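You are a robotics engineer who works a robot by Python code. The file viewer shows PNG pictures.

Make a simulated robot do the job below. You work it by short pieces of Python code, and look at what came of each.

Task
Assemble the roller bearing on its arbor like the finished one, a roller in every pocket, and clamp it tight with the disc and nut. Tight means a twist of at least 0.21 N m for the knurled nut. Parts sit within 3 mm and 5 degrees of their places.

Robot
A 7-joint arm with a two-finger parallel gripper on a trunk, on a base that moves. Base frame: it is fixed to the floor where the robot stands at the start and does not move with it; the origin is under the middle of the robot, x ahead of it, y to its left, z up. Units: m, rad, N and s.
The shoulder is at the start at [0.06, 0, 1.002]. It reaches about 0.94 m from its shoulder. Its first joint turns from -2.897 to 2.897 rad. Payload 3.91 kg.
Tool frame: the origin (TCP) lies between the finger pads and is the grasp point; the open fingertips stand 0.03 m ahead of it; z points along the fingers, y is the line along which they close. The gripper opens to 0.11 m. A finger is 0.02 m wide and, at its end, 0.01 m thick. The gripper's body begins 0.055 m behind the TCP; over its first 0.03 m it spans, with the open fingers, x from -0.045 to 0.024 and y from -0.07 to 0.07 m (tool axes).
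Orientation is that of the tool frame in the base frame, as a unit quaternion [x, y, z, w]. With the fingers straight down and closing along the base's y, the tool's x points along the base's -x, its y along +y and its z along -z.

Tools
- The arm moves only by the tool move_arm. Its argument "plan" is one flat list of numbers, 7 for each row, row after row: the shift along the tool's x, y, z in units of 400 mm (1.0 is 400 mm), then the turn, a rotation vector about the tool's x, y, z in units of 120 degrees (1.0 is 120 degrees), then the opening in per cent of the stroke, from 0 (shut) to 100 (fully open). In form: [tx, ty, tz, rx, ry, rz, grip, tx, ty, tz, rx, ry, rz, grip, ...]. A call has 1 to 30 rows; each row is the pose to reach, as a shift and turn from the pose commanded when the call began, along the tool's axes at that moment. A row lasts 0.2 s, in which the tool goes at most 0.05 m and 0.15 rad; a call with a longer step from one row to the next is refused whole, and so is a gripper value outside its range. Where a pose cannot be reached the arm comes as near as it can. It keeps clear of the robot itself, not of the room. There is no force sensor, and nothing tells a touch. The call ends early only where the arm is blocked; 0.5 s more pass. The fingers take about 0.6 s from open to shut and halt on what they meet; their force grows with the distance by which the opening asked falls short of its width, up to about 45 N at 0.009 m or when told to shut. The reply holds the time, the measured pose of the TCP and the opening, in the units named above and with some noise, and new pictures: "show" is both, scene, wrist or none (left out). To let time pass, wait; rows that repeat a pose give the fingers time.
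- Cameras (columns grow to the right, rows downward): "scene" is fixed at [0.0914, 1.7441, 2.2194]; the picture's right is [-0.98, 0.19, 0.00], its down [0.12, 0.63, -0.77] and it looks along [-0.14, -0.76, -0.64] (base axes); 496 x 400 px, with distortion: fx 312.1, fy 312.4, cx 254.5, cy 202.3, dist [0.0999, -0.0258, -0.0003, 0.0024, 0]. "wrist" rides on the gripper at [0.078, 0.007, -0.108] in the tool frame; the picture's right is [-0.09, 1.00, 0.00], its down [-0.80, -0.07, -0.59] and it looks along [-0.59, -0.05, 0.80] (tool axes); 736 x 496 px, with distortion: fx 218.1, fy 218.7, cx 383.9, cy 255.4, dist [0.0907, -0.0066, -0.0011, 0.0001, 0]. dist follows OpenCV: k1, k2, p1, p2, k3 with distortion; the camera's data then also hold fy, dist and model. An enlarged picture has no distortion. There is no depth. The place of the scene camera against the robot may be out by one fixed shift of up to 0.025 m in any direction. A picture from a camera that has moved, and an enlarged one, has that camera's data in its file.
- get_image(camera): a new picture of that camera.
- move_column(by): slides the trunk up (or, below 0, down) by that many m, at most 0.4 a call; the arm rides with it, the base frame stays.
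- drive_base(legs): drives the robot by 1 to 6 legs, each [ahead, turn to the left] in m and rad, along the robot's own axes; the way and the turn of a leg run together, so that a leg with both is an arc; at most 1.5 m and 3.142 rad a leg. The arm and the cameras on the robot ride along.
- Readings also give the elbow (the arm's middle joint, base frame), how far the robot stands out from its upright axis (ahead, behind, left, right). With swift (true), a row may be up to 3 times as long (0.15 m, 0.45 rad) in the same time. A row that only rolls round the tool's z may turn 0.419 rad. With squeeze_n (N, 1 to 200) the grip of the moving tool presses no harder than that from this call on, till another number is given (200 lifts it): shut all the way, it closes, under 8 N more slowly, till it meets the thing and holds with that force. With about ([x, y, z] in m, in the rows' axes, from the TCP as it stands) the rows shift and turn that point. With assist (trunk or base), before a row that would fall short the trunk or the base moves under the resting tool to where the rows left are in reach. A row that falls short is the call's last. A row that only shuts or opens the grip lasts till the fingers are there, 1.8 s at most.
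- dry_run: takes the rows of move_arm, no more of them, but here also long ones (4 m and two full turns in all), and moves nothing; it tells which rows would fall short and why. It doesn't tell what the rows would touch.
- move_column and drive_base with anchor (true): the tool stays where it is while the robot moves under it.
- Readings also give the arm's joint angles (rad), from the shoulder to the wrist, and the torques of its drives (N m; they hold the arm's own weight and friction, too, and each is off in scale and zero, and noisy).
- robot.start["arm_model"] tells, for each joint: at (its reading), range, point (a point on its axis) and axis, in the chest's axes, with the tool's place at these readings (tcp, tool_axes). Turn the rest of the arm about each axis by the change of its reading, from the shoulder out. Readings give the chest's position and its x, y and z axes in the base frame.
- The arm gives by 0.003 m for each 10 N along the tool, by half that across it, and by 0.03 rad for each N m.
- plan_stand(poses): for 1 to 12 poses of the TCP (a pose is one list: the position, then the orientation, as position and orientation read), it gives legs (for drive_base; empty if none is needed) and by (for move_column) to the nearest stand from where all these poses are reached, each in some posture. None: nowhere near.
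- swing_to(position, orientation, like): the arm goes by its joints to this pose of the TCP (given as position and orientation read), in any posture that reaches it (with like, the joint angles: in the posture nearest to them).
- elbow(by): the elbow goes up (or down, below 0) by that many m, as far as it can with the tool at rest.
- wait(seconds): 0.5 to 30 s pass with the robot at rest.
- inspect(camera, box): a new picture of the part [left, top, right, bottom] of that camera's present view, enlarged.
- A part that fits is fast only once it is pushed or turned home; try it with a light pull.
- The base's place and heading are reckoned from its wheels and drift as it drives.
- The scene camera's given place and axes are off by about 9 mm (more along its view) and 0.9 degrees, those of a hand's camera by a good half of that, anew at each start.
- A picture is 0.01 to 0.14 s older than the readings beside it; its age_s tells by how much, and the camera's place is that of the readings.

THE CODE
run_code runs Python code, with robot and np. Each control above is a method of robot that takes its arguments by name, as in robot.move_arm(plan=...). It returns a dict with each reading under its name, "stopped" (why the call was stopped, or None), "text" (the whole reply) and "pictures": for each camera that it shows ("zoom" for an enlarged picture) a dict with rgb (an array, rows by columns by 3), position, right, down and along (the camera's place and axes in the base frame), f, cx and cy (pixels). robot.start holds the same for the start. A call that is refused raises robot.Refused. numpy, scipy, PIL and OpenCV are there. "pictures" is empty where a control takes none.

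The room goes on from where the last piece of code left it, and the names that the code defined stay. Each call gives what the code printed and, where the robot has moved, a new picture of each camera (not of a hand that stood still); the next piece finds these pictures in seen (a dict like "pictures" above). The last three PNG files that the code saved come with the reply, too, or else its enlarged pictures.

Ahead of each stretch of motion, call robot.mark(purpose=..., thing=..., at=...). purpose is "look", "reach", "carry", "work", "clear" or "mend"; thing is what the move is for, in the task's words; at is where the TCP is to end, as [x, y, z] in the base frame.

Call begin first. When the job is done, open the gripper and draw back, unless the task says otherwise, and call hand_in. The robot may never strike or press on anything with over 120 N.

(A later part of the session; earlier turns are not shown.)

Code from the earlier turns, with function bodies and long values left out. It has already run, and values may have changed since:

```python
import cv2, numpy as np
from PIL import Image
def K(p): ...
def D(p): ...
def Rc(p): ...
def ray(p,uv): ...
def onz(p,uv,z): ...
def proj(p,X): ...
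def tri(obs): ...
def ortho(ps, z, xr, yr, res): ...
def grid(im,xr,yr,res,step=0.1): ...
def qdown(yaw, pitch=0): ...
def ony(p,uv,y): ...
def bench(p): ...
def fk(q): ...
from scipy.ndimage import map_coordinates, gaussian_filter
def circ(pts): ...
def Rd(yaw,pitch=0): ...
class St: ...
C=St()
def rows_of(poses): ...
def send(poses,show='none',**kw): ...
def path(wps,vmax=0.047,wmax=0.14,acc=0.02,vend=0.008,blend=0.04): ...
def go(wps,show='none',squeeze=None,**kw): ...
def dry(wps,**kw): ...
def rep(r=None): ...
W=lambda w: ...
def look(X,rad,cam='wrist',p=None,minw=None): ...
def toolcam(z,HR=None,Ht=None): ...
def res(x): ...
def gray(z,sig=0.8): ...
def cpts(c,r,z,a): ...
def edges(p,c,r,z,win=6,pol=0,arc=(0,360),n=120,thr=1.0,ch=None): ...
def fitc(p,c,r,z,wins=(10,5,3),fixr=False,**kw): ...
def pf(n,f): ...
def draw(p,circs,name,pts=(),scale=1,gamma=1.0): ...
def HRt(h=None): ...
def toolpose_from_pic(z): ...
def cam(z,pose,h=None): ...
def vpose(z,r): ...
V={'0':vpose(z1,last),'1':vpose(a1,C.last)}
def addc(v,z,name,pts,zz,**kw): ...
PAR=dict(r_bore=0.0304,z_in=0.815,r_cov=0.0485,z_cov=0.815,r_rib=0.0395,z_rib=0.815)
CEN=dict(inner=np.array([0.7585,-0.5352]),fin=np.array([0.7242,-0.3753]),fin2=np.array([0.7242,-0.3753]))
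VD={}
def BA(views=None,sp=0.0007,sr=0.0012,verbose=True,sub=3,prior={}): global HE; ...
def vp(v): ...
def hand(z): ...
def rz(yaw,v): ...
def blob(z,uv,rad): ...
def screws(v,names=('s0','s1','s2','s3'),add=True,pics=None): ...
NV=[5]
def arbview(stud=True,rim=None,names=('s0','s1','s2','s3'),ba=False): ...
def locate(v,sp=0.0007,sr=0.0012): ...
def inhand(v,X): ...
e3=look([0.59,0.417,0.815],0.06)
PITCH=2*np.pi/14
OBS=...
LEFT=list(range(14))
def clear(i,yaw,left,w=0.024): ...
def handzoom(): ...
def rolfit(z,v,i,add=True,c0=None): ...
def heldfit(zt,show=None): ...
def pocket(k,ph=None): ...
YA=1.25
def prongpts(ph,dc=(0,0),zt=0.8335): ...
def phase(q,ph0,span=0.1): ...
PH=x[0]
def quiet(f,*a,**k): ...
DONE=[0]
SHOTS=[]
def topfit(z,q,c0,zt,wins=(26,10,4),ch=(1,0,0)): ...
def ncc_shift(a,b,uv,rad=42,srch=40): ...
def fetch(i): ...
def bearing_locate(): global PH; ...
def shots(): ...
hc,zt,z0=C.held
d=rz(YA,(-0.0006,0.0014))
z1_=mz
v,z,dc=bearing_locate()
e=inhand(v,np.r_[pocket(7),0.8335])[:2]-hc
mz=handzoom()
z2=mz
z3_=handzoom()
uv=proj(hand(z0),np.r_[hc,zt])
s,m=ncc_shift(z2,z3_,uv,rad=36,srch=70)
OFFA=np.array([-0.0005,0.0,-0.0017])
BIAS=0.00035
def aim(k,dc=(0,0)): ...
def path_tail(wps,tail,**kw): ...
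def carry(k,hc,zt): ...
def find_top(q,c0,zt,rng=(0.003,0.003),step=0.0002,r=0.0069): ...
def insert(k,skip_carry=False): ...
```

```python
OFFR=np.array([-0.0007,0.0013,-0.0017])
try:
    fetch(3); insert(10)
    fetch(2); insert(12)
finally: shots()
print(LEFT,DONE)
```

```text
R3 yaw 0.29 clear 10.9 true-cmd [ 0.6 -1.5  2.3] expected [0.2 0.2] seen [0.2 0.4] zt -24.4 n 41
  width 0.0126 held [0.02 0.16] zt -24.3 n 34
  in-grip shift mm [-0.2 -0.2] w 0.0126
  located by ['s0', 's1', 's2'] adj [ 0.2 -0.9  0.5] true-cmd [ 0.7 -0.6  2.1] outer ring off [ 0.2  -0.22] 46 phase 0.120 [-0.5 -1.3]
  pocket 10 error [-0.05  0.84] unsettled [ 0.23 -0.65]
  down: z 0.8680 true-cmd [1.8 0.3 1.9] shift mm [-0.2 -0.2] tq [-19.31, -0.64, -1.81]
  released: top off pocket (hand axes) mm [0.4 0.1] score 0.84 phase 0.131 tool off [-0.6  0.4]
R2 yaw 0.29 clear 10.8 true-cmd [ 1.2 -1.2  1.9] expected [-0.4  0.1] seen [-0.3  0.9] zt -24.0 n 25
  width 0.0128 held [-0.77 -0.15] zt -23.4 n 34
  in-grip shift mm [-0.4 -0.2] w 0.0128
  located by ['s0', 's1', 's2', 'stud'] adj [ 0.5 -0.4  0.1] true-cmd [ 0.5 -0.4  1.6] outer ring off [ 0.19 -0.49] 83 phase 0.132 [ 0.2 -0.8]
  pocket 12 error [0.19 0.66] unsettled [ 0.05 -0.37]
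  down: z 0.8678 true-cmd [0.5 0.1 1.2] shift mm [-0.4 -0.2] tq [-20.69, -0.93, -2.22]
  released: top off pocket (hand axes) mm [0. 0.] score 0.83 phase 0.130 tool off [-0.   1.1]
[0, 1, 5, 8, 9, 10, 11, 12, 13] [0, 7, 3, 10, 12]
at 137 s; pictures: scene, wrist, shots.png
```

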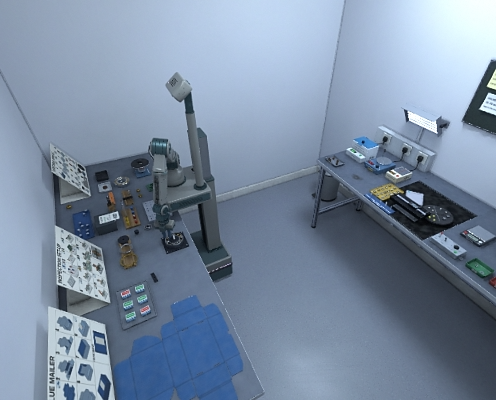

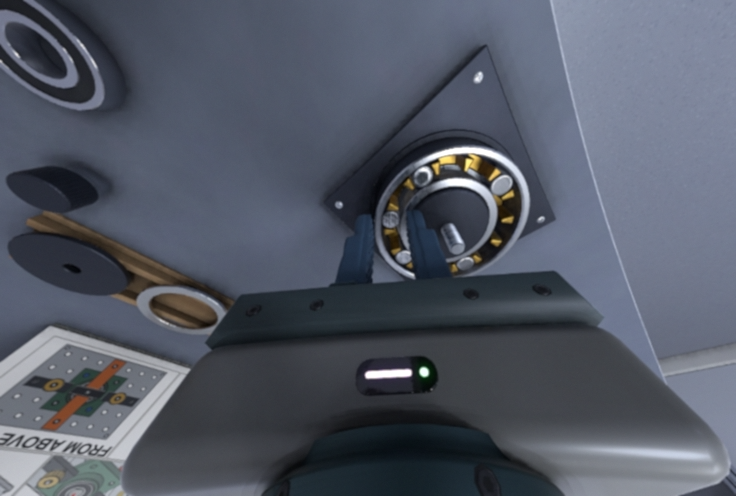

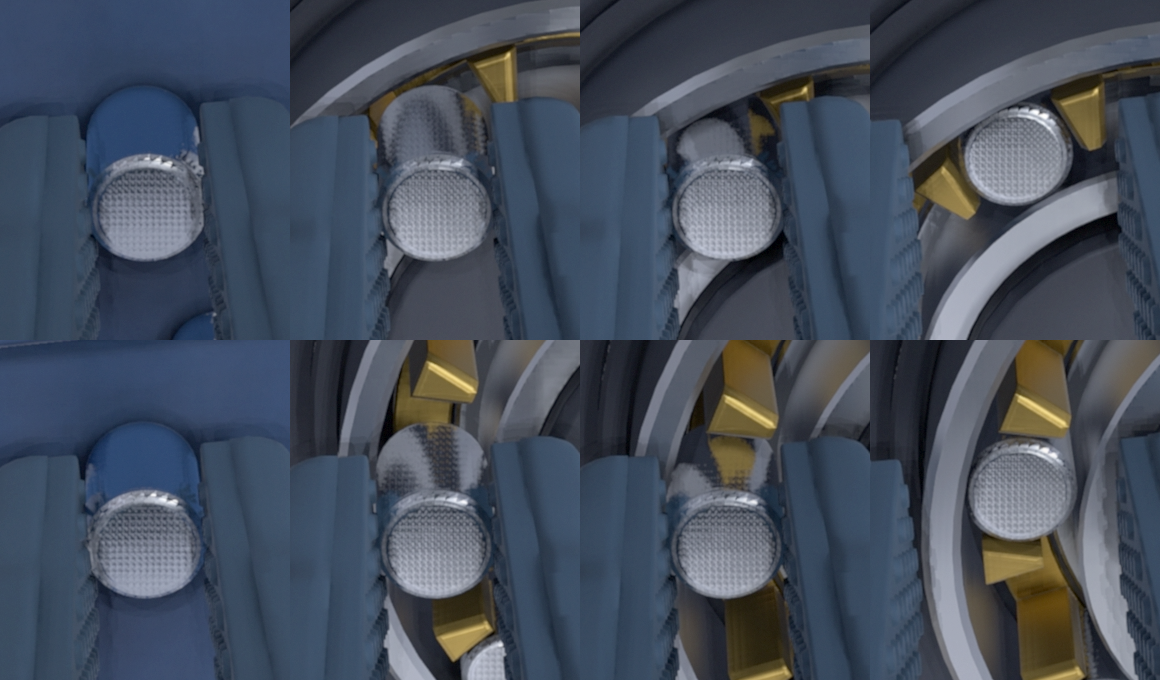

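```python
vN=str(NV[0]-1)
n1=robot.inspect(camera='wrist',box=[0,150,130,240])['pictures']['zoom']; n2=robot.inspect(camera='wrist',box=[0,205,240,345])['pictures']['zoom']
Image.fromarray(np.hstack([np.clip(255*(a_['rgb'][:425]/255.)**0.55,0,255).astype(np.uint8) for a_ in (n1,n2)])).save('n.png')
try:
    fetch(1); insert(5)
    fetch(0); insert(1)
    fetch(5); insert(8)
finally: shots()
print(LEFT,DONE)
```

```text
R1 yaw 0.70 clear 7.2 true-cmd [-1.1 -2.2  1.4] expected [ 2.1 -0.5] seen [ 2.2 -0.5] zt -23.5 n 37
  width 0.013 held [1.72 0.28] zt -23.4 n 38
  in-grip shift mm [-0.2  0. ] w 0.013
  located by ['s0', 's1', 's2', 's3', 'stud'] adj [ 0.4  1.2 -0.2] true-cmd [1.3 0.9 1.8] outer ring off [-0.19 -0.09] 54 phase 0.128 [-0.4 -0.6]
  pocket 5 error [-0.52 -0.62] unsettled [0.76 0.85]
  down: z 0.8679 true-cmd [1.4 0.  1.6] shift mm [-0.2  0. ] tq [-20.01, -0.1, -2.85]
  released: top off pocket (hand axes) mm [0.4 0.1] score 0.81 phase 0.129 tool off [-0.3 -0.8]
R0 yaw 0.29 clear 94.2 true-cmd [ 0.1 -1.2  1. ] expected [ 0.7 -0.3] seen [ 0.4 -1. ] zt -23.1 n 40
  width 0.0127 held [-0.3  -0.43] zt -23.4 n 40
  in-grip shift mm [-0.2 -0.2] w 0.0126
  located by ['s0', 's1', 's3', 'stud'] adj [ 0.8  0.6 -0.3] true-cmd [ 0.7  0.9 -0. ] outer ring off [ 0.07 -0.03] 87 phase 0.130 [ 0.1 -0.8]
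  pocket 1 error [ 0.37 -0.68] unsettled [0.17 0.89]
  down: z 0.8689 true-cmd [1.  0.2 0.6] shift mm [-0.2 -0.2] tq [-23.91, -1.43, -2.61]
  released: top off pocket (hand axes) mm [-0.1 -0.3] score 0.92 phase 0.129 tool off [-0.4  1. ]
R5 yaw 0.50 clear 7.3 true-cmd [ 0.6 -0.   1.4] expected [-0.5 -1.1] seen [-1.4 -0.6] zt -23.5 n 40
  width 0.013 held [-1.19 -0.42] zt -23.7 n 37
  in-grip shift mm [-0.2  0. ] w 0.0129
  located by ['s0', 's1', 's2'] adj [-0.4 -0.3 -0.2] true-cmd [-0.  -1.2  2.7] outer ring off [-0.15  0.02] 54 phase 0.128 [-0.4 -0.8]
  pocket 8 error [0.4  1.62] unsettled [-0.52 -1.21]
  located by ['s0', 's1', 's2'] adj [ 1.1  0.1 -0.9] true-cmd [ 0.9 -0.6  1.5] outer ring off [-0.2  -0.12] 57 phase 0.127 [-0.3 -0.9]
  pocket 8 error [-0.63  0.09] unsettled [ 0.39 -0.6 ]
  down: z 0.8683 true-cmd [ 1.4 -0.5  1.6] shift mm [-0.2 -0.2] tq [-19.43, 0.39, -2.46]
  released: top off pocket (hand axes) mm [ 1.1 -1.5] score 0.69 phase 0.127 tool off [0.1 0.1]
[8, 9, 10, 11, 12, 13] [0, 7, 3, 10, 12, 5, 1, 8]
at 178 s; pictures: scene, wrist, n.png, shots.png
```

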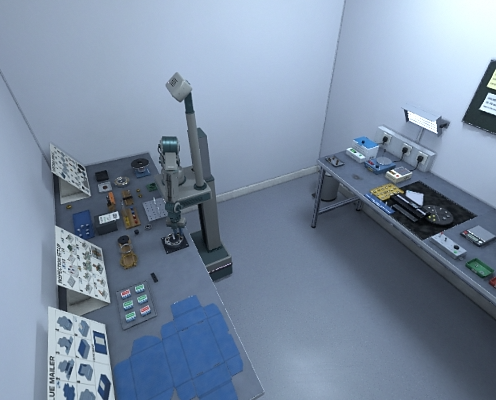

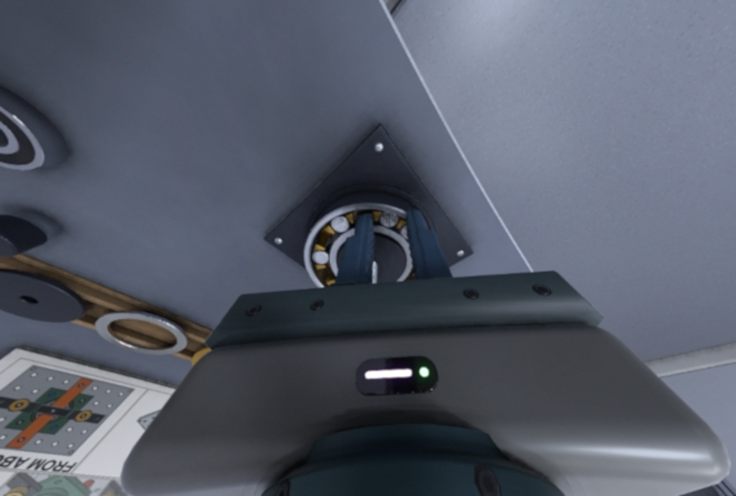

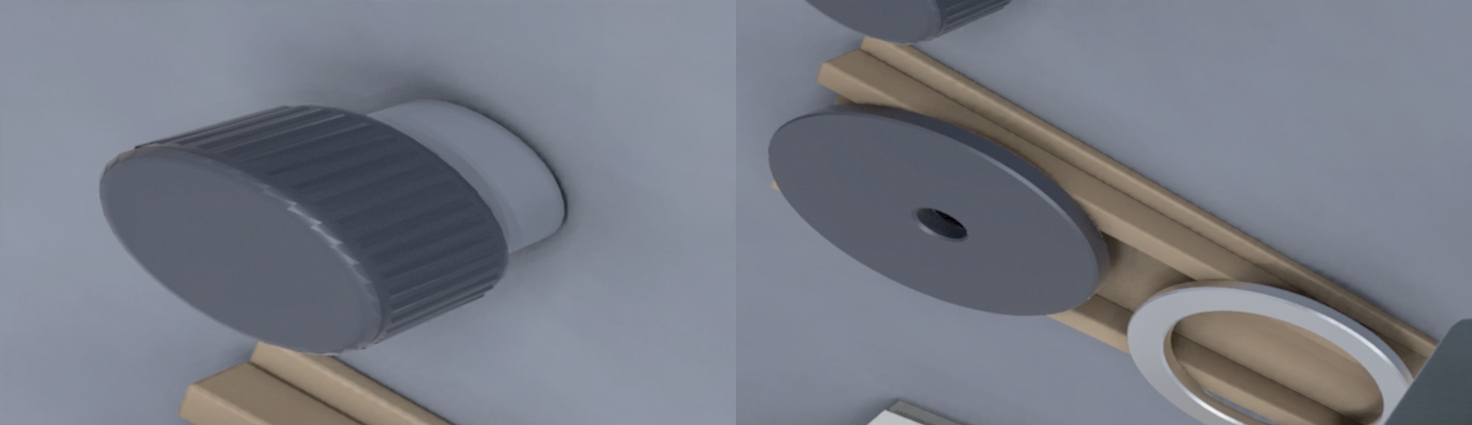

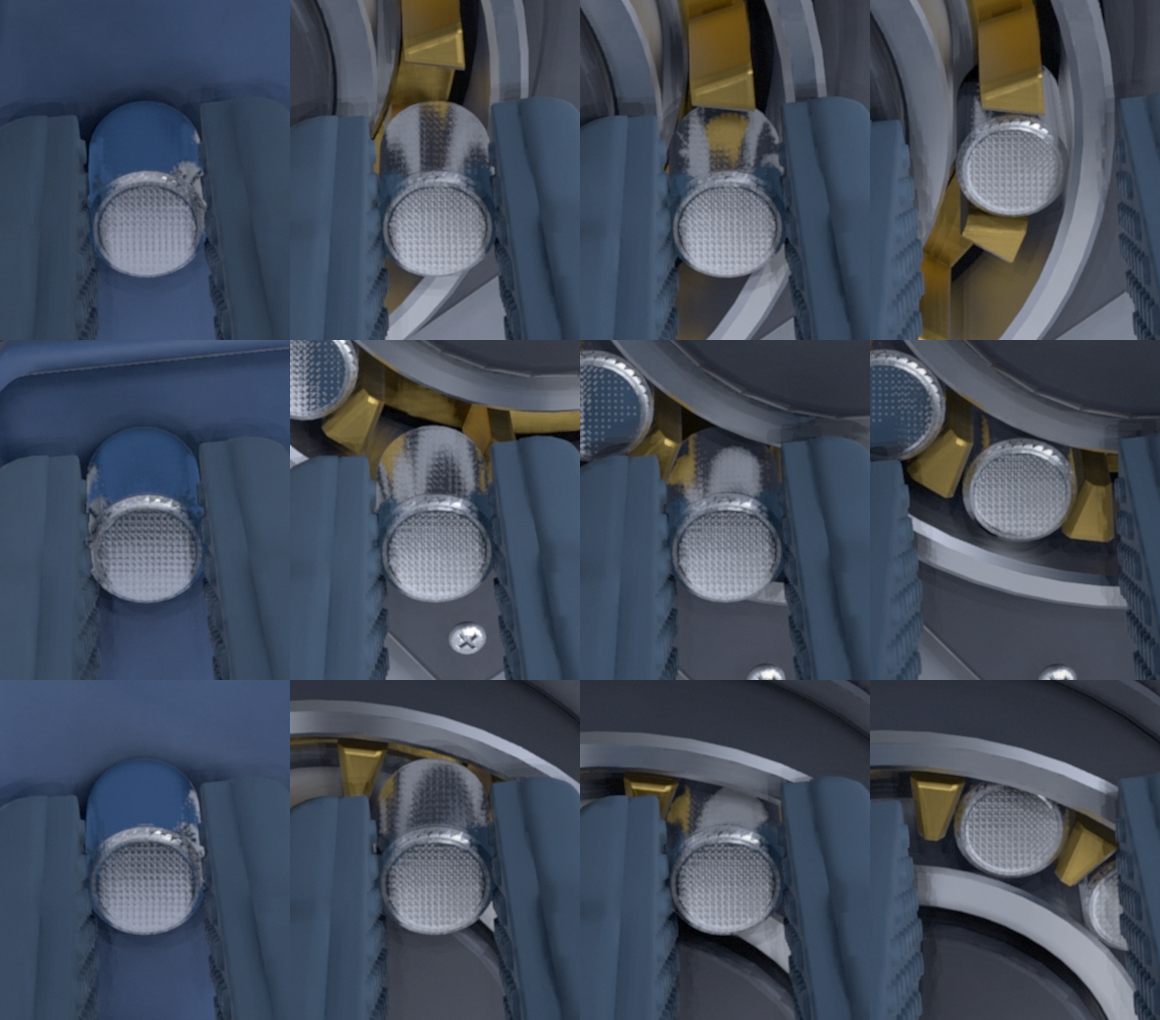

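```python
try:
    fetch(8); insert(9)
    fetch(10); insert(11)
    fetch(9); insert(6)
finally: shots()
print(LEFT,DONE)
```

```text
R8 yaw 0.29 clear 13.1 true-cmd [-2.5  0.7  2.9] expected [ 2.4 -2.8] seen [ 2.4 -3.3] zt -25.0 n 37
  width 0.0127 held [ 1.55 -0.15] zt -24.9 n 33
  in-grip shift mm [-0.4  0. ] w 0.0127
  located by ['s0', 's1', 's2'] adj [-0.1  0.1  1. ] true-cmd [ 0.9 -0.9  2. ] outer ring off [ 0.1  -0.22] 68 phase 0.130 [-0.4 -1. ]
  pocket 9 error [-0.24  0.86] unsettled [ 0.42 -0.9 ]
  down: z 0.8690 true-cmd [ 0.4 -0.5  2.8] shift mm [0.  0.4] tq [-17.79, 0.36, -1.72]
Traceback (most recent call last):
  File "code52", line 39, in bearing_locate
    q=cam(z,vp(v)); f=fitc(q,CEN['arb'],PAR['r_stud'],PAR['z_stud'],pol=-1,wins=(9,4,2),n=40); names=[o[2][0] for o in ob]
                      ~~~~^^^^^^^^^^^^^^^^^^^^^^^^^^^^^^^^^^^^^^^^^^^^^^^^^^^^^^^^^^^^^^^^^^^
  File "code16", line 32, in fitc
    e=edges(p,c,r,z,win=win,**kw); X=onz(p,e,z)[:,:2]
                                     ~~~^^^^^^^
  File "code4", line 17, in onz
    d=ray(p,uv); o=np.array(p['position'])
  File "code4", line 12, in ray
    n=cv2.undistortPointsIter(np.array(uv,float).reshape(-1,1,2),K(p),D(p),None,None,(3,100,1e-10)).reshape(-1,2)
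      ~~~~~~~~~~~~~~~~~~~~~~~^^^^^^^^^^^^^^^^^^^^^^^^^^^^^^^^^^^^^^^^^^^^^^^^^^^^^^^^^^^^^^^^^^^^^^
cv2.error: OpenCV(4.12.0) /io/opencv/modules/calib3d/src/undistort.dispatch.cpp:347: error: (-215:Assertion failed) CV_IS_MAT(_src) && CV_IS_MAT(_dst) && (_src->rows == 1 || _src->cols == 1) && (_dst->rows == 1 || _dst->cols == 1) && _src->cols + _src->rows - 1 == _dst->rows + _dst->cols - 1 && (CV_MAT_TYPE(_src->type) == CV_32FC2 || CV_MAT_TYPE(_src->type) == CV_64FC2) && (CV_MAT_TYPE(_dst->type) == CV_32FC2 || CV_MAT_TYPE(_dst->type) == CV_64FC2) in function 'cvUndistortPointsInternal'
at 191 s; pictures: scene, wrist, shots.png
```

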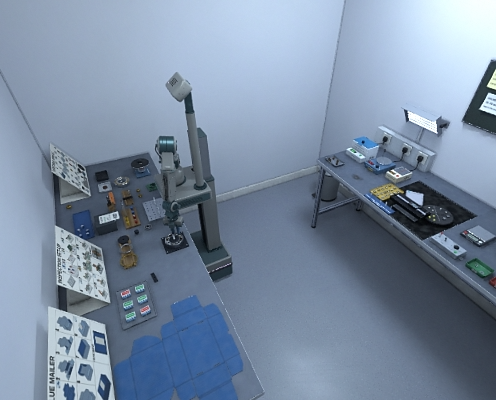

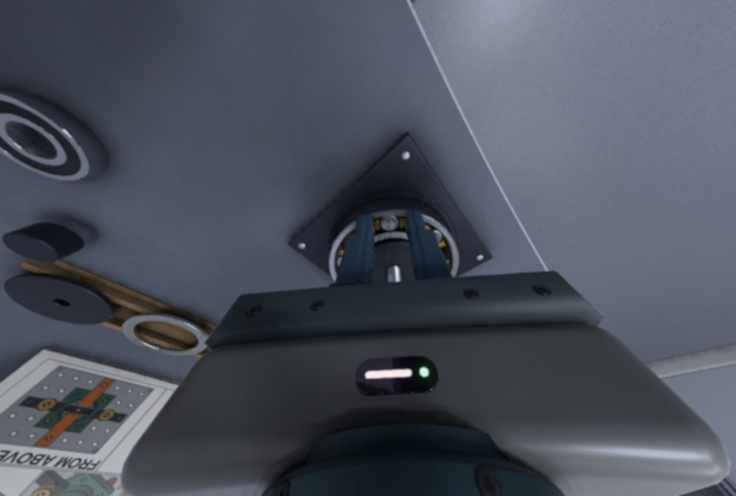

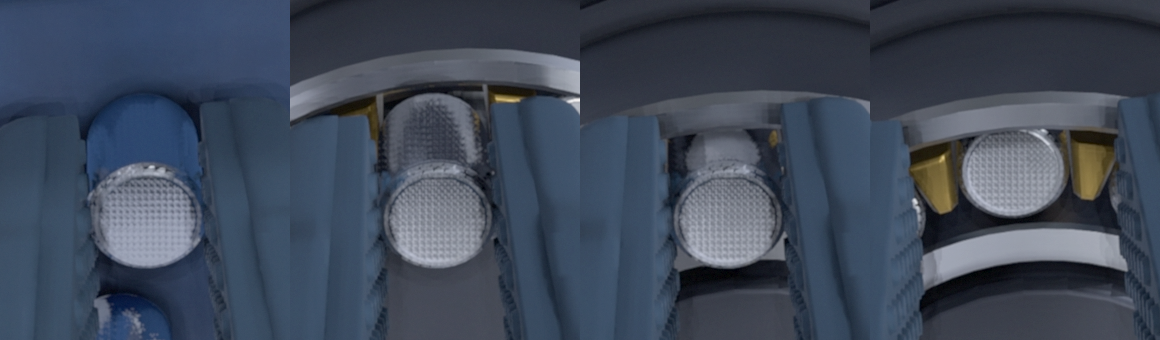

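```python
def bearing_locate():
    global PH
    v=str(NV[0]);NV[0]+=1
    z=look(np.r_[CEN['arb'],0.84],0.058); V[v]=vpose(z,C.last); ob=quiet(screws,v); names=[o[2][0] for o in ob]
    q=cam(z,vp(v))
    try:
        f=fitc(q,CEN['arb'],PAR['r_stud'],PAR['z_stud'],pol=-1,wins=(9,4,2),n=40)
        if f['n']>28 and abs(f['r']-PAR['r_stud'])<0.00025 and np.linalg.norm(f['c']-CEN['arb'])<0.0025: OBS.append((v,z,('arb','r_stud','z_stud'),f['e'])); names.append('stud')
    except Exception: pass
    quiet(locate,v); q=cam(z,vp(v))
    fo=fitc(q,CEN['arb'],0.0511,0.8365,pol=1,wins=(3,2),thr=1.5,fixr=True)
    x=quiet(phase,q,PH,0.06)
    print('  located by',names,'adj',np.round(VD[v][3:]*1e3,1),'true-cmd',np.round((vp(v)[0]-C.p)*1e3,1),'outer ring off',np.round((fo['c']-CEN['arb'])*1e3,2),fo['n'],'phase %.3f'%x[0],np.round(x[1:]*1e3,1))
    assert len(names)>=2 and abs(x[0]-PH)<0.05
    PH=x[0]; return v,z,x[1:]
v,z,dc=bearing_locate(); c,sc=find_top(cam(C.dbg,vp(v)),pocket(9),0.8305,rng=(0.004,0.004)); print((c-pocket(9))*1e3,sc)
def fetch(i):
    ys=np.array([0.29,0.4,0.5,0.6,0.7,0.8,0.2,0.1]); cl=np.array([min(clear(i,y,LEFT),0.007) for y in ys]); yaw=ys[np.argmax(cl-1e-6*np.arange(8))]
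    tgt=np.r_[CEN['R%d'%i],PAR['z_rol']+0.0238]
    robot.mark(purpose='reach',thing='roller',at=[float(x) for x in tgt]); tgt=tgt+OFFR
    mid=(C.p[:2]+tgt[:2])/2+np.array([0.02,0.03]); g=W(0.024)
    ps=path_tail([(np.r_[C.p[:2],0.95],C.R,g),(np.r_[mid,0.975],Rd((yaw+YA)/2),g),(np.r_[tgt[:2],0.975],Rd(yaw),g),(tgt,Rd(yaw),g)],[0.02,0.012,0.007,0.003,0],blend=[0.04,0.1,0.045],vend=0.012,acc=0.015)
    assert len(ps)<=30; r=send(ps)
    assert not r['stopped']
    z=handzoom(); p,R=vpose(z,r); zt=PAR['z_rol']-p[2]; c0=Rd(0).apply(R.inv().apply(np.r_[CEN['R%d'%i],PAR['z_rol']]-p))[:2]
    f=topfit(z,hand(z),c0,zt,wins=(18,8,3))
    print('R%d yaw %.2f clear %.1f'%(i,yaw,clear(i,yaw,LEFT)*1e3),'true-cmd',np.round((p-C.p)*1e3,1),'expected',np.round(c0*1e3,1),'seen',np.round(f['c']*1e3,1),'zt %.1f n %d'%(zt*1e3,f['n']))
    C.dbg=z
    assert f['n']>=20 and np.linalg.norm(f['c']-c0)<0.003 and abs(f['c'][1])<0.0042
    d=np.zeros(3)
    if abs(f['c'][1])>0.0012: d+=rz(yaw,(0,f['c'][1]*0.7))
    if abs(f['c'][0])>0.003: d+=rz(yaw,(f['c'][0]*0.7,0))
    if zt<-0.0252 or zt>-0.022: d[2]=zt+0.0238
    rows=[(C.p+d,C.R,W(0.021))] if d.any() else []
    r=send(rows+[(C.p+d,C.R,0)],squeeze_n=20)
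    z2=handzoom(); p2,_=vpose(z2,r); zt=((PAR['z_rol']-p2[2])+(zt-d[2]))/2
    f=topfit(z2,hand(z2),(f['c'][0]-rz(-yaw,d)[0],-0.0001),zt,wins=(10,5,3))
    print('  width',r['width'],'held',np.round(f['c']*1e3,2),'zt %.1f n %d'%(zt*1e3,f['n'])); C.dbg=z2
    assert 0.0115<r['width']<0.0145 and f['n']>=20 and abs(f['c'][1])<0.0009
    C.held=(np.array([f['c'][0],-0.0001]),zt,z2); LEFT.remove(i)
OFFR=np.array([-0.0003,0.0007,-0.0018])
try:
    fetch(10); insert(11)
    fetch(9); insert(6)
finally: shots()
print(LEFT,DONE)
```

```text
located by ['s0', 's1', 's2'] adj [ 0.4  0.1 -0.6] true-cmd [ 0.6 -0.4  2.3] outer ring off [-0.04 -0.65] 47 phase 0.131 [-0.3 -0.9]
[-0.4  0.2] 0.6769142324226136
R10 yaw 0.29 clear 7.4 true-cmd [ 0.8 -1.1  1.8] expected [-0.3  0.5] seen [-0.2 -0.3] zt -23.8 n 36
  width 0.0127 held [-0.03 -0.18] zt -23.6 n 31
  in-grip shift mm [-0.6 -0.2] w 0.0126
  located by ['s0', 's1', 's2'] adj [ 0.8 -0.3  0.5] true-cmd [ 0.3 -0.6  2. ] outer ring off [ 0.08 -0.59] 54 phase 0.130 [ 0.  -1.1]
  pocket 11 error [0.29 0.61] unsettled [-0.17 -0.59]
  down: z 0.8682 true-cmd [ 0.9 -1.1  2. ] shift mm [-0.6 -0.2] tq [-18.83, 0.71, -1.44]
  released: top off pocket (hand axes) mm [0.1 0.3] score 0.87 phase 0.124 tool off [0.2 0.3]
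R9 yaw 0.29 clear 30.1 true-cmd [ 1.5 -2.6  0.6] expected [-0.5  2.2] seen [-0.7  1.5] zt -22.6 n 36
  width 0.0129 held [-1.57  0.01] zt -22.7 n 33
  in-grip shift mm [-0.2 -0.2] w 0.0129
  located by ['s0', 's1', 's2', 'stud'] adj [-0.  -0.2  0.6] true-cmd [ 1.1 -1.1  2.3] outer ring off [-0.29 -0.28] 72 phase 0.127 [-0.7 -0.9]
  pocket 6 error [-0.26  1.29] unsettled [ 0.58 -1.1 ]
  down: z 0.8683 true-cmd [ 1.5 -0.8  2.4] shift mm [-0.2 -0.2] tq [-21.34, -0.41, -2.29]
  released: top off pocket (hand axes) mm [0.3 0.3] score 0.80 phase 0.120 tool off [ 0.5 -0.1]
[11, 12, 13] [0, 7, 3, 10, 12, 5, 1, 8, 9, 11, 6]
at 217 s; pictures: scene, wrist, shots.png
```

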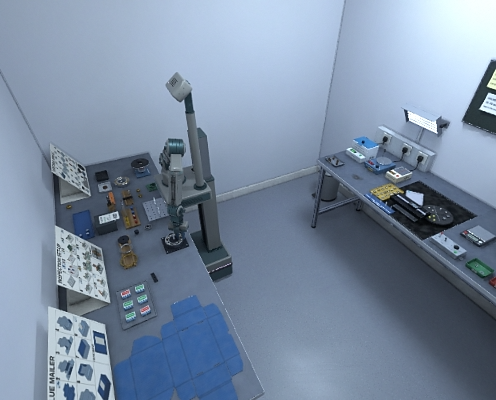

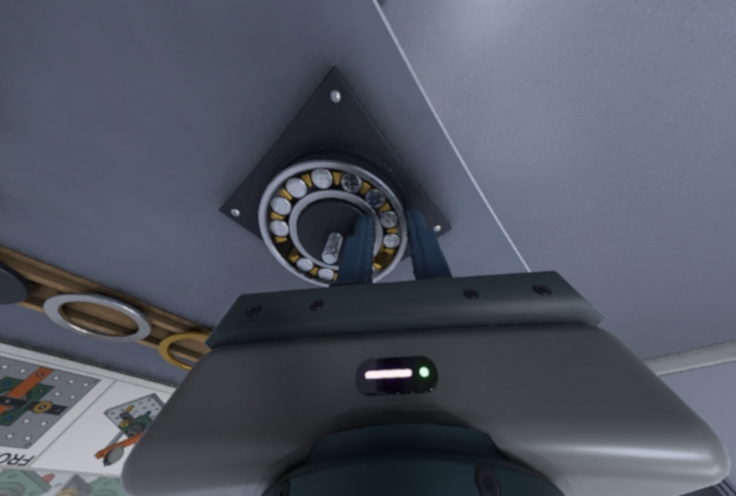

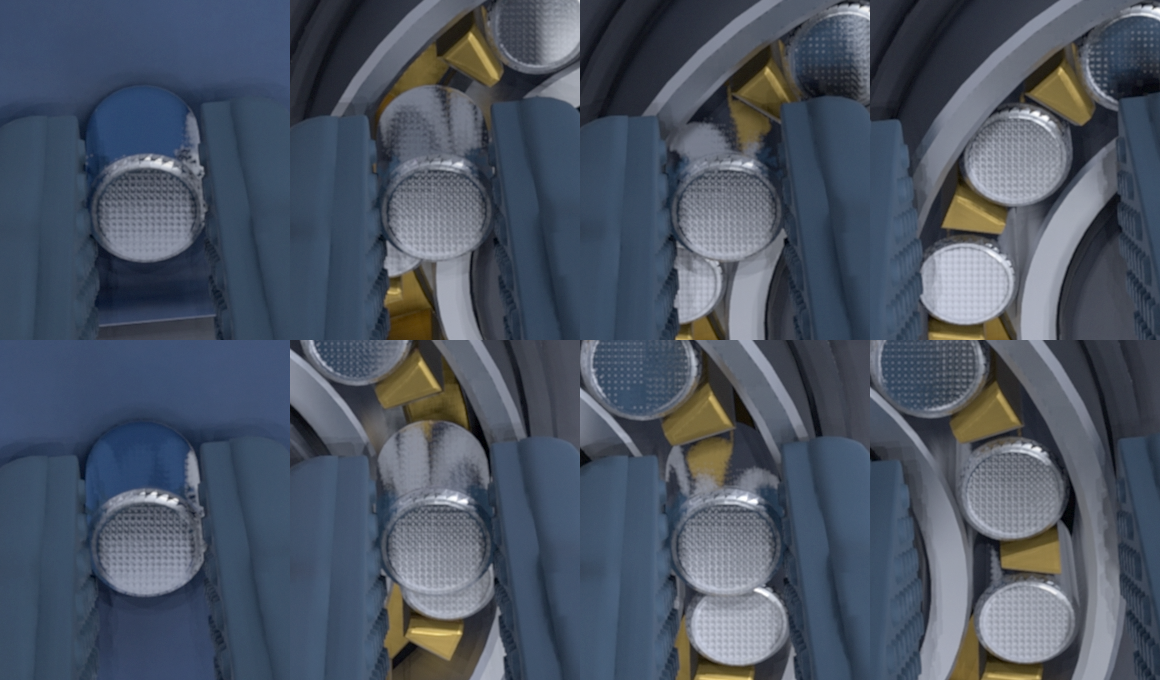

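```python
try:
    fetch(11); insert(13)
    fetch(13); insert(4)
    fetch(12); insert(2)
finally: shots()
print(LEFT,sorted(DONE))
```

```text
R11 yaw 0.29 clear 4.7 true-cmd [0.3 0.1 0.5] expected [-0.2 -0.8] seen [-1.7 -1.5] zt -22.5 n 40
  width 0.013 held [-1.41 -0.69] zt -23.2 n 36
  in-grip shift mm [-0.4 -0.2] w 0.013
  located by ['s0', 's1', 's2', 'stud'] adj [-0.1 -0.2 -0.5] true-cmd [ 0.9 -0.8  1.4] outer ring off [-0.24 -0.05] 85 phase 0.118 [ 0.  -0.7]
  pocket 13 error [-0.39  0.62] unsettled [ 0.43 -0.82]
  down: z 0.8680 true-cmd [0.8 0.4 1.2] shift mm [-0.4 -0.2] tq [-21.75, -1.33, -2.71]
  released: top off pocket (hand axes) mm [0.4 0.1] score 0.82 phase 0.118 tool off [0.7 0.4]
R13 yaw 0.29 clear 23.2 true-cmd [ 0.3 -2.2  0.5] expected [0.5 1.5] seen [-0.8  0.8] zt -22.5 n 39
  width 0.0132 held [-0.81 -0.5 ] zt -22.7 n 38
  in-grip shift mm [-0.2 -0.4] w 0.0127
  located by ['s0', 's1', 's3', 'stud'] adj [0.4 0.  0.2] true-cmd [0.3 0.3 1.4] outer ring off [-0.02 -0.25] 65 phase 0.118 [-0.4 -0.5]
  pocket 4 error [ 0.22 -0.16] unsettled [-0.23  0.34]
  down: z 0.8685 true-cmd [ 0.5 -0.7  1.7] shift mm [-0.2 -0.4] tq [-23.69, -0.96, -2.53]
  released: top off pocket (hand axes) mm [-0.1 -0.3] score 0.89 phase 0.123 tool off [ 0.7 -1.8]
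R12 yaw 0.29 clear 1000.0 true-cmd [ 1.1 -0.7  1.7] expected [-0.7  0.3] seen [-1.1 -0.3] zt -23.7 n 35
  width 0.0128 held [-1.04 -0.71] zt -23.6 n 31
  in-grip shift mm [-0.4 -0.2] w 0.0128
  located by ['s0', 's1'] adj [0.1 0.4 0.5] true-cmd [-0.5 -0.7  1.2] outer ring off [-0.17 -0.02] 91 phase 0.122 [-0.4 -0.5]
  pocket 2 error [1.28 0.72] unsettled [-0.96 -0.74]
  down: z 0.8685 true-cmd [-0.4  0.3  1.4] shift mm [-0.4 -0.2] tq [-23.55, -1.03, -3.0]
  released: top off pocket (hand axes) mm [ 0.3 -0.3] score 0.84 phase 0.121 tool off [-0.   0.1]
[] [0, 1, 2, 3, 4, 5, 6, 7, 8, 9, 10, 11, 12, 13]
at 256 s; pictures: scene, wrist, shots.png
```

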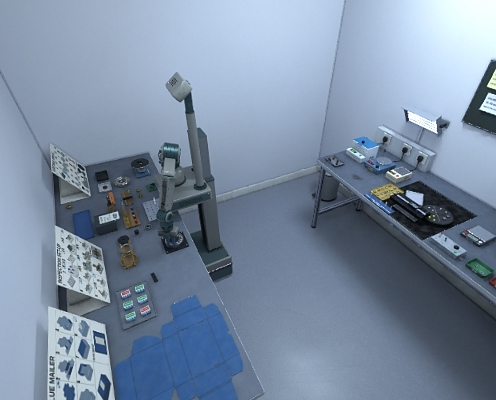

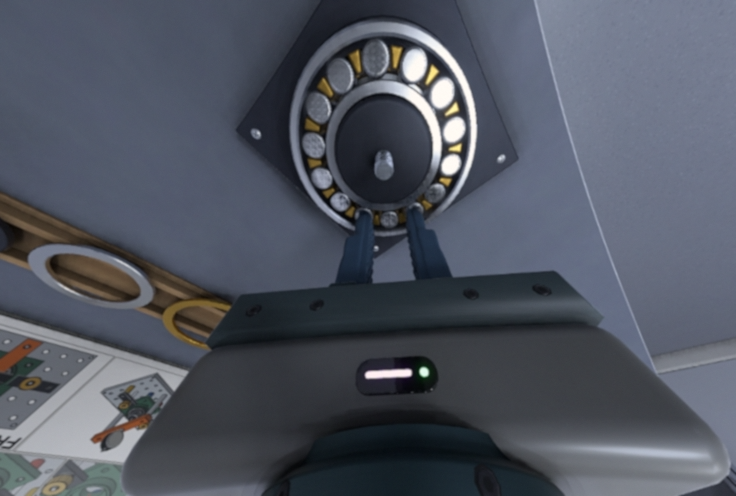

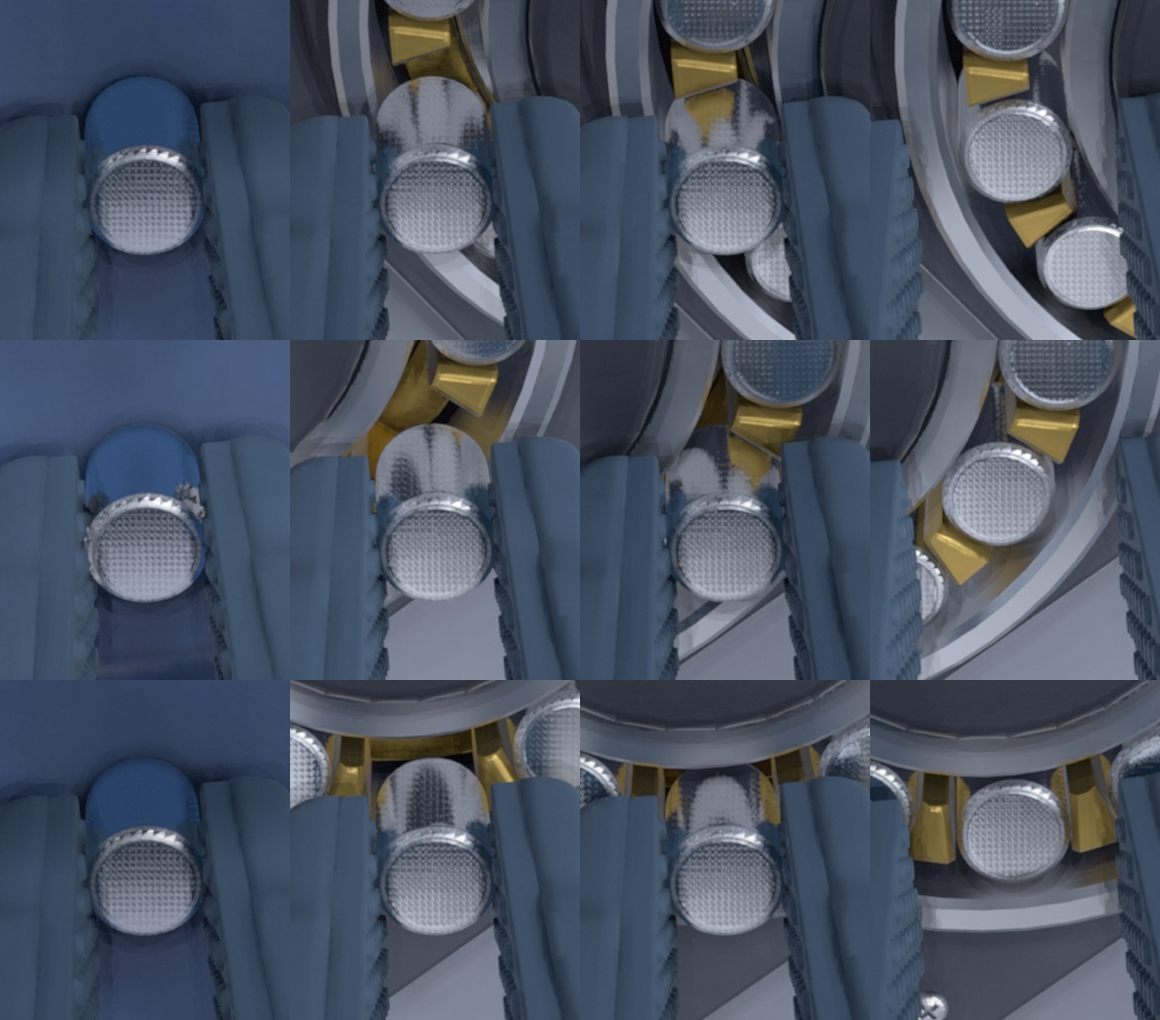

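```python
vL=str(NV[0]-1)
z=look(np.r_[CEN['arb'],0.835],0.056); q=cam(z,vp(vL))
for k in range(14):
    c,sc=find_top(q,pocket(k),0.8305,rng=(0.002,0.002)); print(k,np.round((c-pocket(k))*1e3,1),'%.2f'%sc,end=' | ')
draw(q,[(pocket(k),0.007,0.8305) for k in range(14)],'d.png',scale=2,gamma=0.8)
n3=robot.inspect(camera='wrist',box=[0,210,240,360])['pictures']['zoom']
Image.fromarray(np.vstack([n3['rgb'],n2['rgb']])).save('e.png')
print(n3['rgb'].shape)
```

```text
0 [ 0.  -0.6] 0.91 | 1 [0.4 0. ] 0.55 | 2 [0.  0.2] 0.72 | 3 [0.2 0.4] 0.46 | 4 [ 0.2 -0.6] 0.68 | 5 [ 0.2 -0.6] 0.88 | 6 [0.4 0. ] 0.89 | 7 [0.4 0. ] 0.90 | 8 [ 0.4 -0.2] 0.84 | 9 [0.4 0. ] 0.85 | 10 [0.6 0.4] 0.83 | 11 [0.  0.2] 0.85 | 12 [-0.4  0.2] 0.86 | 13 [ 0.2 -0.2] 0.90 | (499, 736, 3)
at 256 s; pictures: d.png, e.png
```

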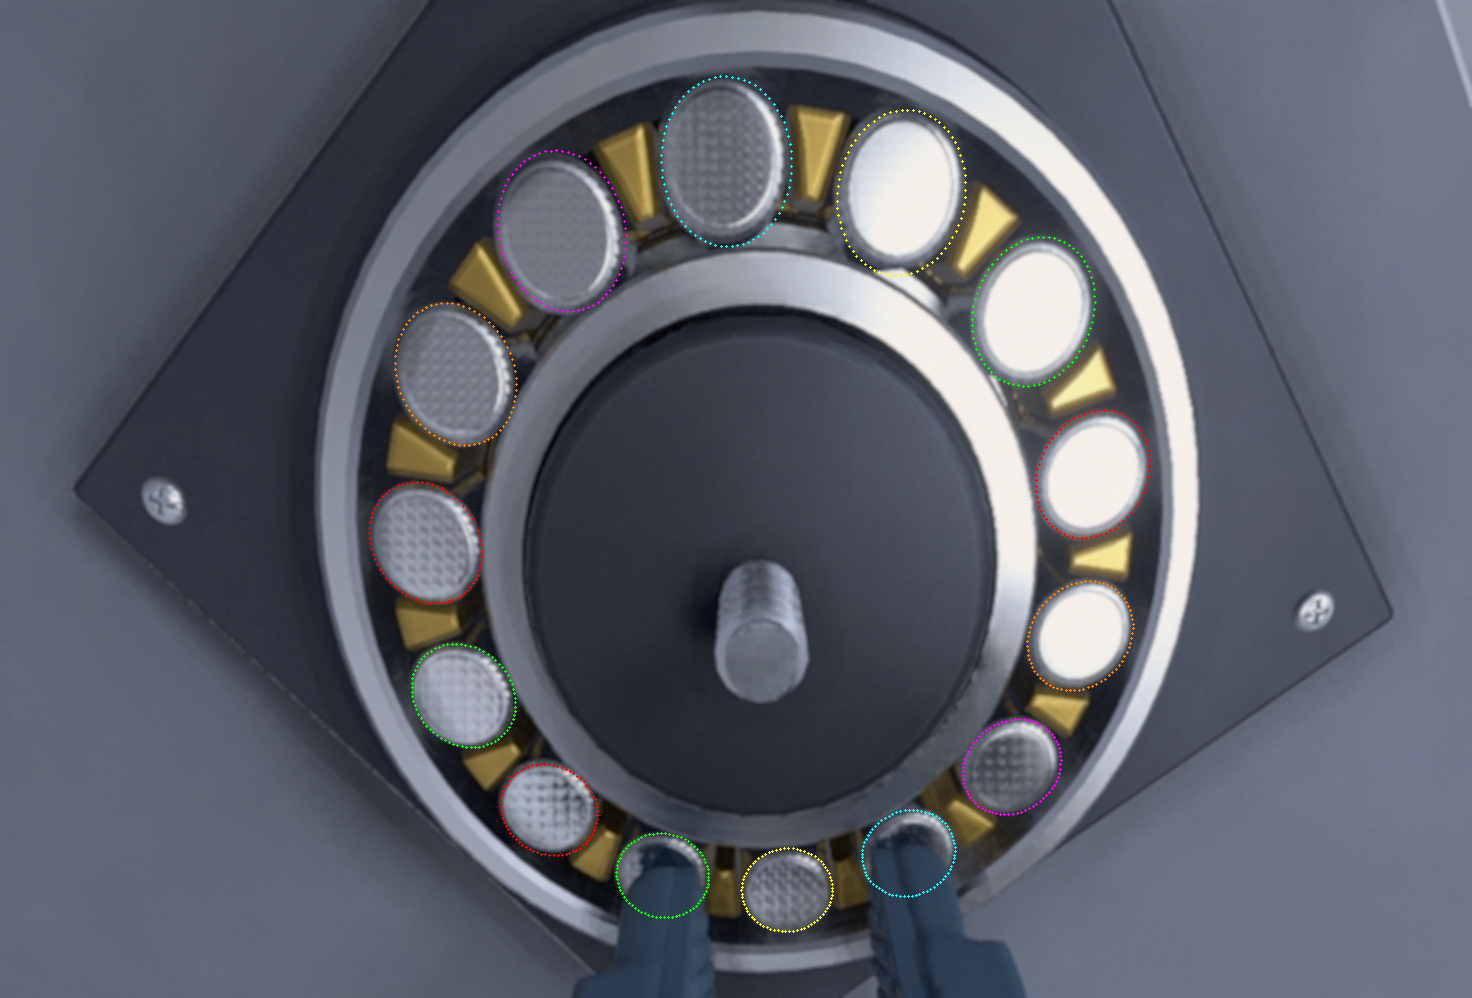

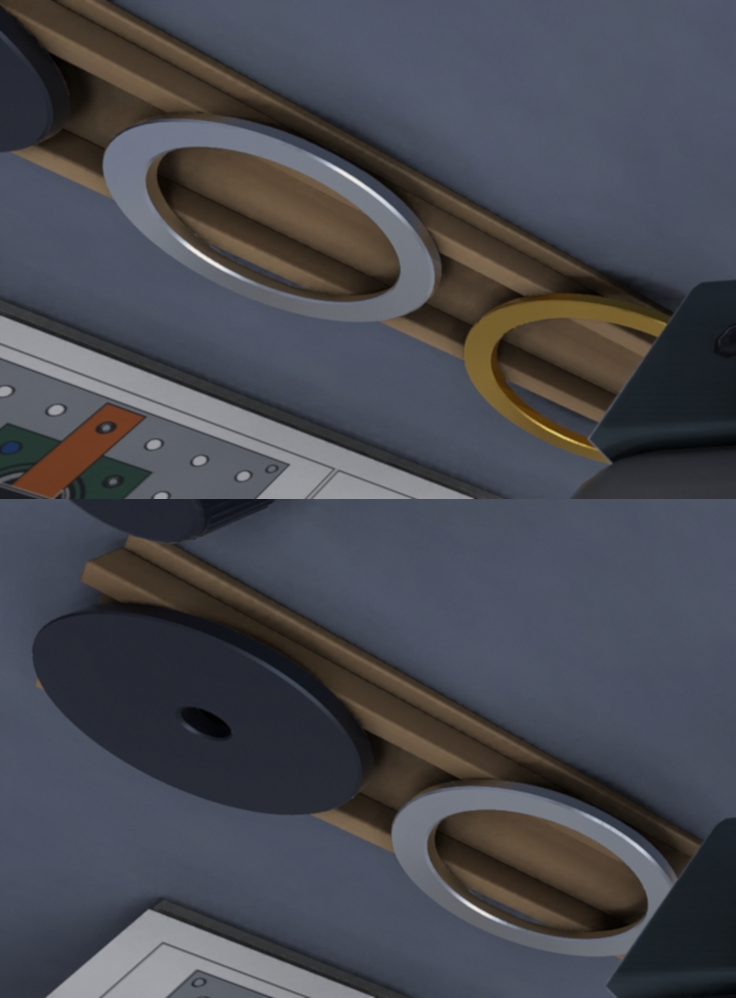

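```python
OBS[:]=[o for o in OBS if o[0] in ('0','1','2','3','4','5','6','7','10','11','12','15','16','17','18','19','20',vL,vN)]
def addv(v,z,name,pts,zz,**kw):
    q=cam(z,vp(v)); c,r=circ(onz(q,pts,zz)); f=fitc(q,c,r,zz,**kw); pf(v+' '+str(name),f); OBS.append((v,z,name,f['e'])); CEN[name[0]]=f['c']; PAR[name[1]]=f['r']; PAR[name[2]]=zz; return f
addv(vL,n3,('rib','r_rib','z_ribr'),[(103,170),(175,119),(330,160),(435,265),(350,321),(220,287)],0.82,pol=-1,wins=(4,3),ch=(0,0,1))
addv('0',z2,('rib','r_rib','z_ribr'),[(208,280),(260,205),(320,189),(357,215),(245,311),(320,280)],0.82,pol=-1,wins=(4,3),ch=(0,0,1))
addv('8',e3,('cov','r_cov','z_covr'),[(247,40),(300,240),(420,365),(545,413),(680,355),(722,200),(670,5)],0.818,pol=-1,wins=(5,3),ch=(1,0,-1))
addv('0',z2,('cov','r_cov','z_covr'),[(360,275),(440,182),(505,161),(553,195),(400,310),(490,270)],0.818,pol=-1,wins=(4,3),ch=(1,0,-1))
addv(vN,n2,('disc','r_disc','z_disc'),[(33,160),(110,111),(250,150),(362,265),(290,315),(140,268)],0.82,pol=1,wins=(4,3),thr=0.4)
addv('0',z2,('disc','r_disc','z_disc'),[(76,285),(110,230),(165,211),(201,240),(110,314),(170,293)],0.82,pol=1,wins=(4,3),thr=0.4)
PAR.update(r_rib=0.0386,r_cov=0.0475)
BA(prior=dict(r_rol=(0.00692,0.00006)),sub=4)
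print('nut top',tri([(cam(n1,vp(vN)),(240,252)),(cam(z2,vp('0')),(178,131))]))
q=cam(n1,vp(vN))
for zz in (0.824,0.828,0.832): print(zz,circ(onz(q,[(99,195),(150,146),(270,190),(378,305),(335,354),(200,312)],zz)))
print('collar bottom',circ(onz(q,[(430,99),(500,125),(550,170),(567,205),(560,228)],0.7985)))
```

```text
52 ('rib', 'r_rib', 'z_ribr') c [0.5991 0.3299] r 0.03632 z 0.8200 mad 0.131 n 108
0 ('rib', 'r_rib', 'z_ribr') c [ 0.7902 -0.2172] r 0.03227 z 0.8200 mad 0.506 n 22
8 ('cov', 'r_cov', 'z_covr') c [0.5871 0.4311] r 0.04615 z 0.8180 mad 0.043 n 81
0 ('cov', 'r_cov', 'z_covr') c [ 0.7697 -0.1394] r 0.04217 z 0.8180 mad 0.084 n 5
32 ('disc', 'r_disc', 'z_disc') c [0.6298 0.2519] r 0.03246 z 0.8200 mad 0.080 n 68
0 ('disc', 'r_disc', 'z_disc') c [ 0.8096 -0.2794] r 0.02729 z 0.8200 mad 0.503 n 23
cost 11171.1 n 1341 HE mrad/mm [-13.8   6.3  11.6   0.8  -5.3  -8.8] +- [1.1 1.4 1.2 0.6 0.2 1. ] fing [0.0099 0.0019] [ 0.2  1.8  0.8  1.6 -0.8 -1.  -0.6 -1. ]
{'r_bore': (30.27, 0.11), 'r_boss': (27.76, 0.16), 'r_cov': (47.94, 0.11), 'r_disc': (403.85, 6.23), 'r_rib': (39.18, 0.1), 'r_rim': (55.67, 0.3), 'r_rol': (6.88, 0.03), 'r_scr': (2.53, 0.02), 'r_stud': (3.96, 0.04), 'z_boss': (841.81, 1.34), 'z_cov': (828.18, 1.29), 'z_covr': (813.78, 1.45), 'z_disc': (984.47, 1.2), 'z_in': (822.48, 1.36), 'z_rib': (828.16, 1.29), 'z_ribr': (810.53, 1.49), 'z_rim': (816.74, 1.44), 'z_rol': (827.28, 1.23), 'z_scr': (814.9, 1.37), 'z_stud': (868.28, 1.21)}
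{'R0': [915.4, -71.3], 'R1': [919.6, -38.8], 'R10': [919.9, 117.6], 'R11': [867.2, 131.8], 'R12': [858.3, 164.3], 'R13': [896.9, 171.4], 'R2': [898.1, -4.0], 'R3': [894.1, 36.4], 'R4': [931.4, 16.2], 'R5': [924.8, 53.2], 'R6': [968.0, -22.6], 'R7': [960.4, 21.0], 'R8': [876.3, 81.5], 'R9': [905.8, 84.2], 'arb': [330.2, 328.2], 'cov': [588.3, 426.2], 'disc': [733.7, 135.4], 'fin': [723.0, -382.0], 'fin2': [723.0, -381.9], 'inner': [756.0, -539.5], 'rib': [623.0, 327.6], 's0': [403.4, 287.2], 's1': [256.3, 369.7], 's2': [289.0, 254.7], 's3': [371.1, 401.4]}
{'0': [-0.5, -0.9, 0.6, -0.1, 2.3, 2.6], '1': [-0.6, -0.0, 0.5, -0.3, -1.2, -1.2], '10': [0.1, -0.1, 0.4, 0.1, 0.2, -0.4], '11': [-0.2, -0.6, 0.2, 0.9, -0.5, 0.0], '12': [-0.1, -0.3, 0.0, 0.8, -1.0, -0.1], '15': [-0.1, -0.1, -0.2, -0.3, -0.4, 0.3], '16': [0.1, -0.0, -0.2, 0.0, 0.1, -0.1], '17': [0.3, 0.5, 0.1, -0.2, -0.1, -0.2], '18': [0.6, 0.0, -0.4, 0.2, 1.6, 1.3], '19': [0.1, 0.2, 0.1, -0.6, 2.2, 0.9], '2': [-0.1, 0.0, -0.0, -0.8, -0.2, -1.0], '20': [0.1, 0.4, -0.6, -0.6, -0.4, -0.4], '3': [0.5, -0.3, -0.5, -0.7, 0.4, -0.8], '32': [-0.3, -0.4, 0.4, 0.2, -0.3, 0.1], '4': [-0.0, -0.0, -0.1, 0.4, -0.3, -0.6], '5': [-0.2, -0.0, -0.8, 0.5, -0.3, 0.1], '52': [-0.5, 3.3, -1.0, 0.8, -0.1, -0.2], '6': [-0.3, -0.4, -0.0, -0.4, -0.5, 0.1], '7': [0.2, 0.6, -0.7, -0.4, -0.4, 0.3], '8': [0.0, 0.1, 0.0, 0.4, -1.2, -0.8]}
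nut top (array([ 0.903 , -0.0612,  0.5575]), [array([-882.2, -868.3]), array([305. , 116.9])])
0.824 (array([0.575 , 0.2032]), np.float64(0.013483738209691528))
0.828 (array([0.5692, 0.204 ]), np.float64(0.013147529567544163))
0.832 (array([0.5634, 0.2048]), np.float64(0.012811320925408378))
collar bottom (array([0.5684, 0.2043]), np.float64(0.010080824939525702))
at 256 s; pictures: none, as the robot has not moved
```

```python
OBS[:]=[o for o in OBS if not(o[0]=='0' and o[2][0] in('rib','cov','disc'))]
HE=np.array([-10.6,3.3,8.4,-1.1,-5.1,-4.3])*1e-3
for k in ('0','1','2','8','18','19'): VD[k]=np.zeros(6)
im=Image.open('045_zoom.png'); print(im.info)
```

```text
Traceback (most recent call last):
  File "code65", line 5, in <module>
    im=Image.open('045_zoom.png'); print(im.info)
FileNotFoundError: [Errno 2] No such file or directory: '045_zoom.png'
at 256 s; pictures: none, as the robot has not moved
```

```python
import os
print(os.getcwd(),sorted(os.listdir('.'))[:20],len(os.listdir('.')))
q=cam(n2,vp(vN)); f=fitc(q,(0.61,0.327),0.0386,0.815,pol=-1,wins=(25,8,3),ch=(0,0,1),arc=(100,400)); pf('rib n2',f)
OBS[:]=[o for o in OBS if o[2][0] not in('disc',)]
BA(prior=dict(r_rol=(0.00692,0.00006)),sub=4)
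```

```text
/workdir/runs/start0 ['.link', '.mark', '.new', '.shown', 'd.png', 'dbg.png', 'e.png', 'f.png', 'map.png', 'n.png', 'now.json', 'pics', 'printed.txt', 'shots.png'] 14
rib n2 c [0.6095 0.3277] r 0.03481 z 0.8150 mad 0.249 n 40
cost 164.6 n 1310 HE mrad/mm [-11.2   3.5   8.2  -1.1  -5.2  -4.4] +- [1.  1.3 1.2 0.6 0.2 1. ] fing [0.0096 0.0003] [-0.2  0.3  0.2  0.2  0.1 -0.2 -0.2 -0.2]
{'r_bore': (29.97, 0.11), 'r_boss': (27.94, 0.16), 'r_cov': (47.44, 0.11), 'r_rib': (38.61, 0.09), 'r_rim': (56.03, 0.3), 'r_rol': (6.89, 0.03), 'r_scr': (2.55, 0.02), 'r_stud': (3.99, 0.04), 'z_boss': (836.44, 1.34), 'z_cov': (826.29, 1.29), 'z_covr': (812.93, 1.43), 'z_in': (821.21, 1.34), 'z_rib': (826.4, 1.28), 'z_ribr': (813.92, 1.37), 'z_rim': (811.19, 1.43), 'z_rol': (821.39, 1.22), 'z_scr': (809.44, 1.37), 'z_stud': (863.14, 1.21)}
{'R0': [918.4, -73.0], 'R1': [922.5, -40.3], 'R10': [922.1, 116.3], 'R11': [869.2, 130.1], 'R12': [860.3, 162.6], 'R13': [898.9, 170.0], 'R2': [900.7, -5.5], 'R3': [896.5, 35.0], 'R4': [934.1, 14.8], 'R5': [927.3, 51.9], 'R6': [971.1, -23.8], 'R7': [963.2, 19.8], 'R8': [878.6, 80.0], 'R9': [908.1, 82.8], 'arb': [331.1, 331.1], 'cov': [588.5, 430.2], 'fin': [725.1, -383.1], 'fin2': [725.1, -383.0], 'inner': [758.2, -538.9], 'rib': [613.7, 331.6], 's0': [405.2, 290.2], 's1': [256.6, 372.6], 's2': [289.9, 257.0], 's3': [372.0, 405.6]}
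{'0': [-0.3, -0.1, -0.0, 0.1, -0.1, 0.2], '1': [-0.1, 0.2, -0.1, 0.0, -0.3, -0.4], '10': [0.1, -0.0, 0.5, -0.1, 0.3, -0.3], '11': [-0.2, -0.5, 0.2, 0.8, -0.3, 0.0], '12': [-0.0, -0.3, 0.1, 0.7, -0.8, -0.2], '15': [-0.2, -0.1, -0.2, -0.5, -0.2, 0.5], '16': [0.1, 0.0, -0.2, -0.1, 0.3, -0.1], '17': [0.3, 0.6, 0.2, -0.3, 0.1, -0.2], '18': [-0.0, -0.1, -0.3, 0.3, -0.2, 0.2], '19': [-0.1, 0.1, 0.2, -0.4, 0.3, -0.2], '2': [-0.0, -0.1, 0.0, -0.0, 0.3, 0.3], '20': [0.1, 0.5, -0.3, -0.5, 0.0, -0.0], '3': [0.5, 0.2, -0.3, -0.5, 0.8, -0.1], '32': [-0.3, -0.2, 0.4, 0.4, -0.2, 0.2], '4': [-0.0, 0.1, 0.1, 0.2, -0.1, -0.5], '5': [-0.1, 0.1, -0.7, 0.4, -0.2, 0.2], '52': [0.0, 0.4, 0.8, 0.3, 0.6, 0.2], '6': [-0.2, -0.3, 0.0, -0.4, -0.3, 0.1], '7': [0.3, 0.7, -0.7, -0.5, -0.1, 0.2], '8': [-0.0, 0.0, 0.0, 0.0, 0.0, 0.0]}
at 256 s; pictures: none, as the robot has not moved
```

```python
robot.mark(purpose='reach',thing='rib ring',at=[0.614,0.331,0.841])
YB=1.6
r=go([(np.r_[C.p[:2],0.925],C.R,W(0.04)),([0.614,0.331,0.925],Rd(YB),W(0.095)),([0.614,0.331,0.872],Rd(YB),W(0.095))],blend=0.035,vend=0.005,acc=0.014); rep()
vr=str(NV[0]);NV[0]+=1
p1=look([0.614,0.331,0.812],0.05); V[vr]=vpose(p1,C.last)
p2=look([0.638,0.252,0.812],0.045); p3=look([0.588,0.43,0.812],0.055)
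```

```text
t 259.2 cmd [0.614 0.331 0.872] err mm [0.8 0.  1.4] rot err [ 0.001 -0.004  0.005] w 0.0951 
 q [-0.857, 0.887, -0.29, 1.789, 0.45, 0.529, -1.033] tq [-0.76, -26.23, -1.56, -3.56, -0.15, 0.07, 0.02] chest z 1.1503
at 259 s; pictures: scene, wrist, 611_zoom.png, 613_zoom.png, 615_zoom.png
```

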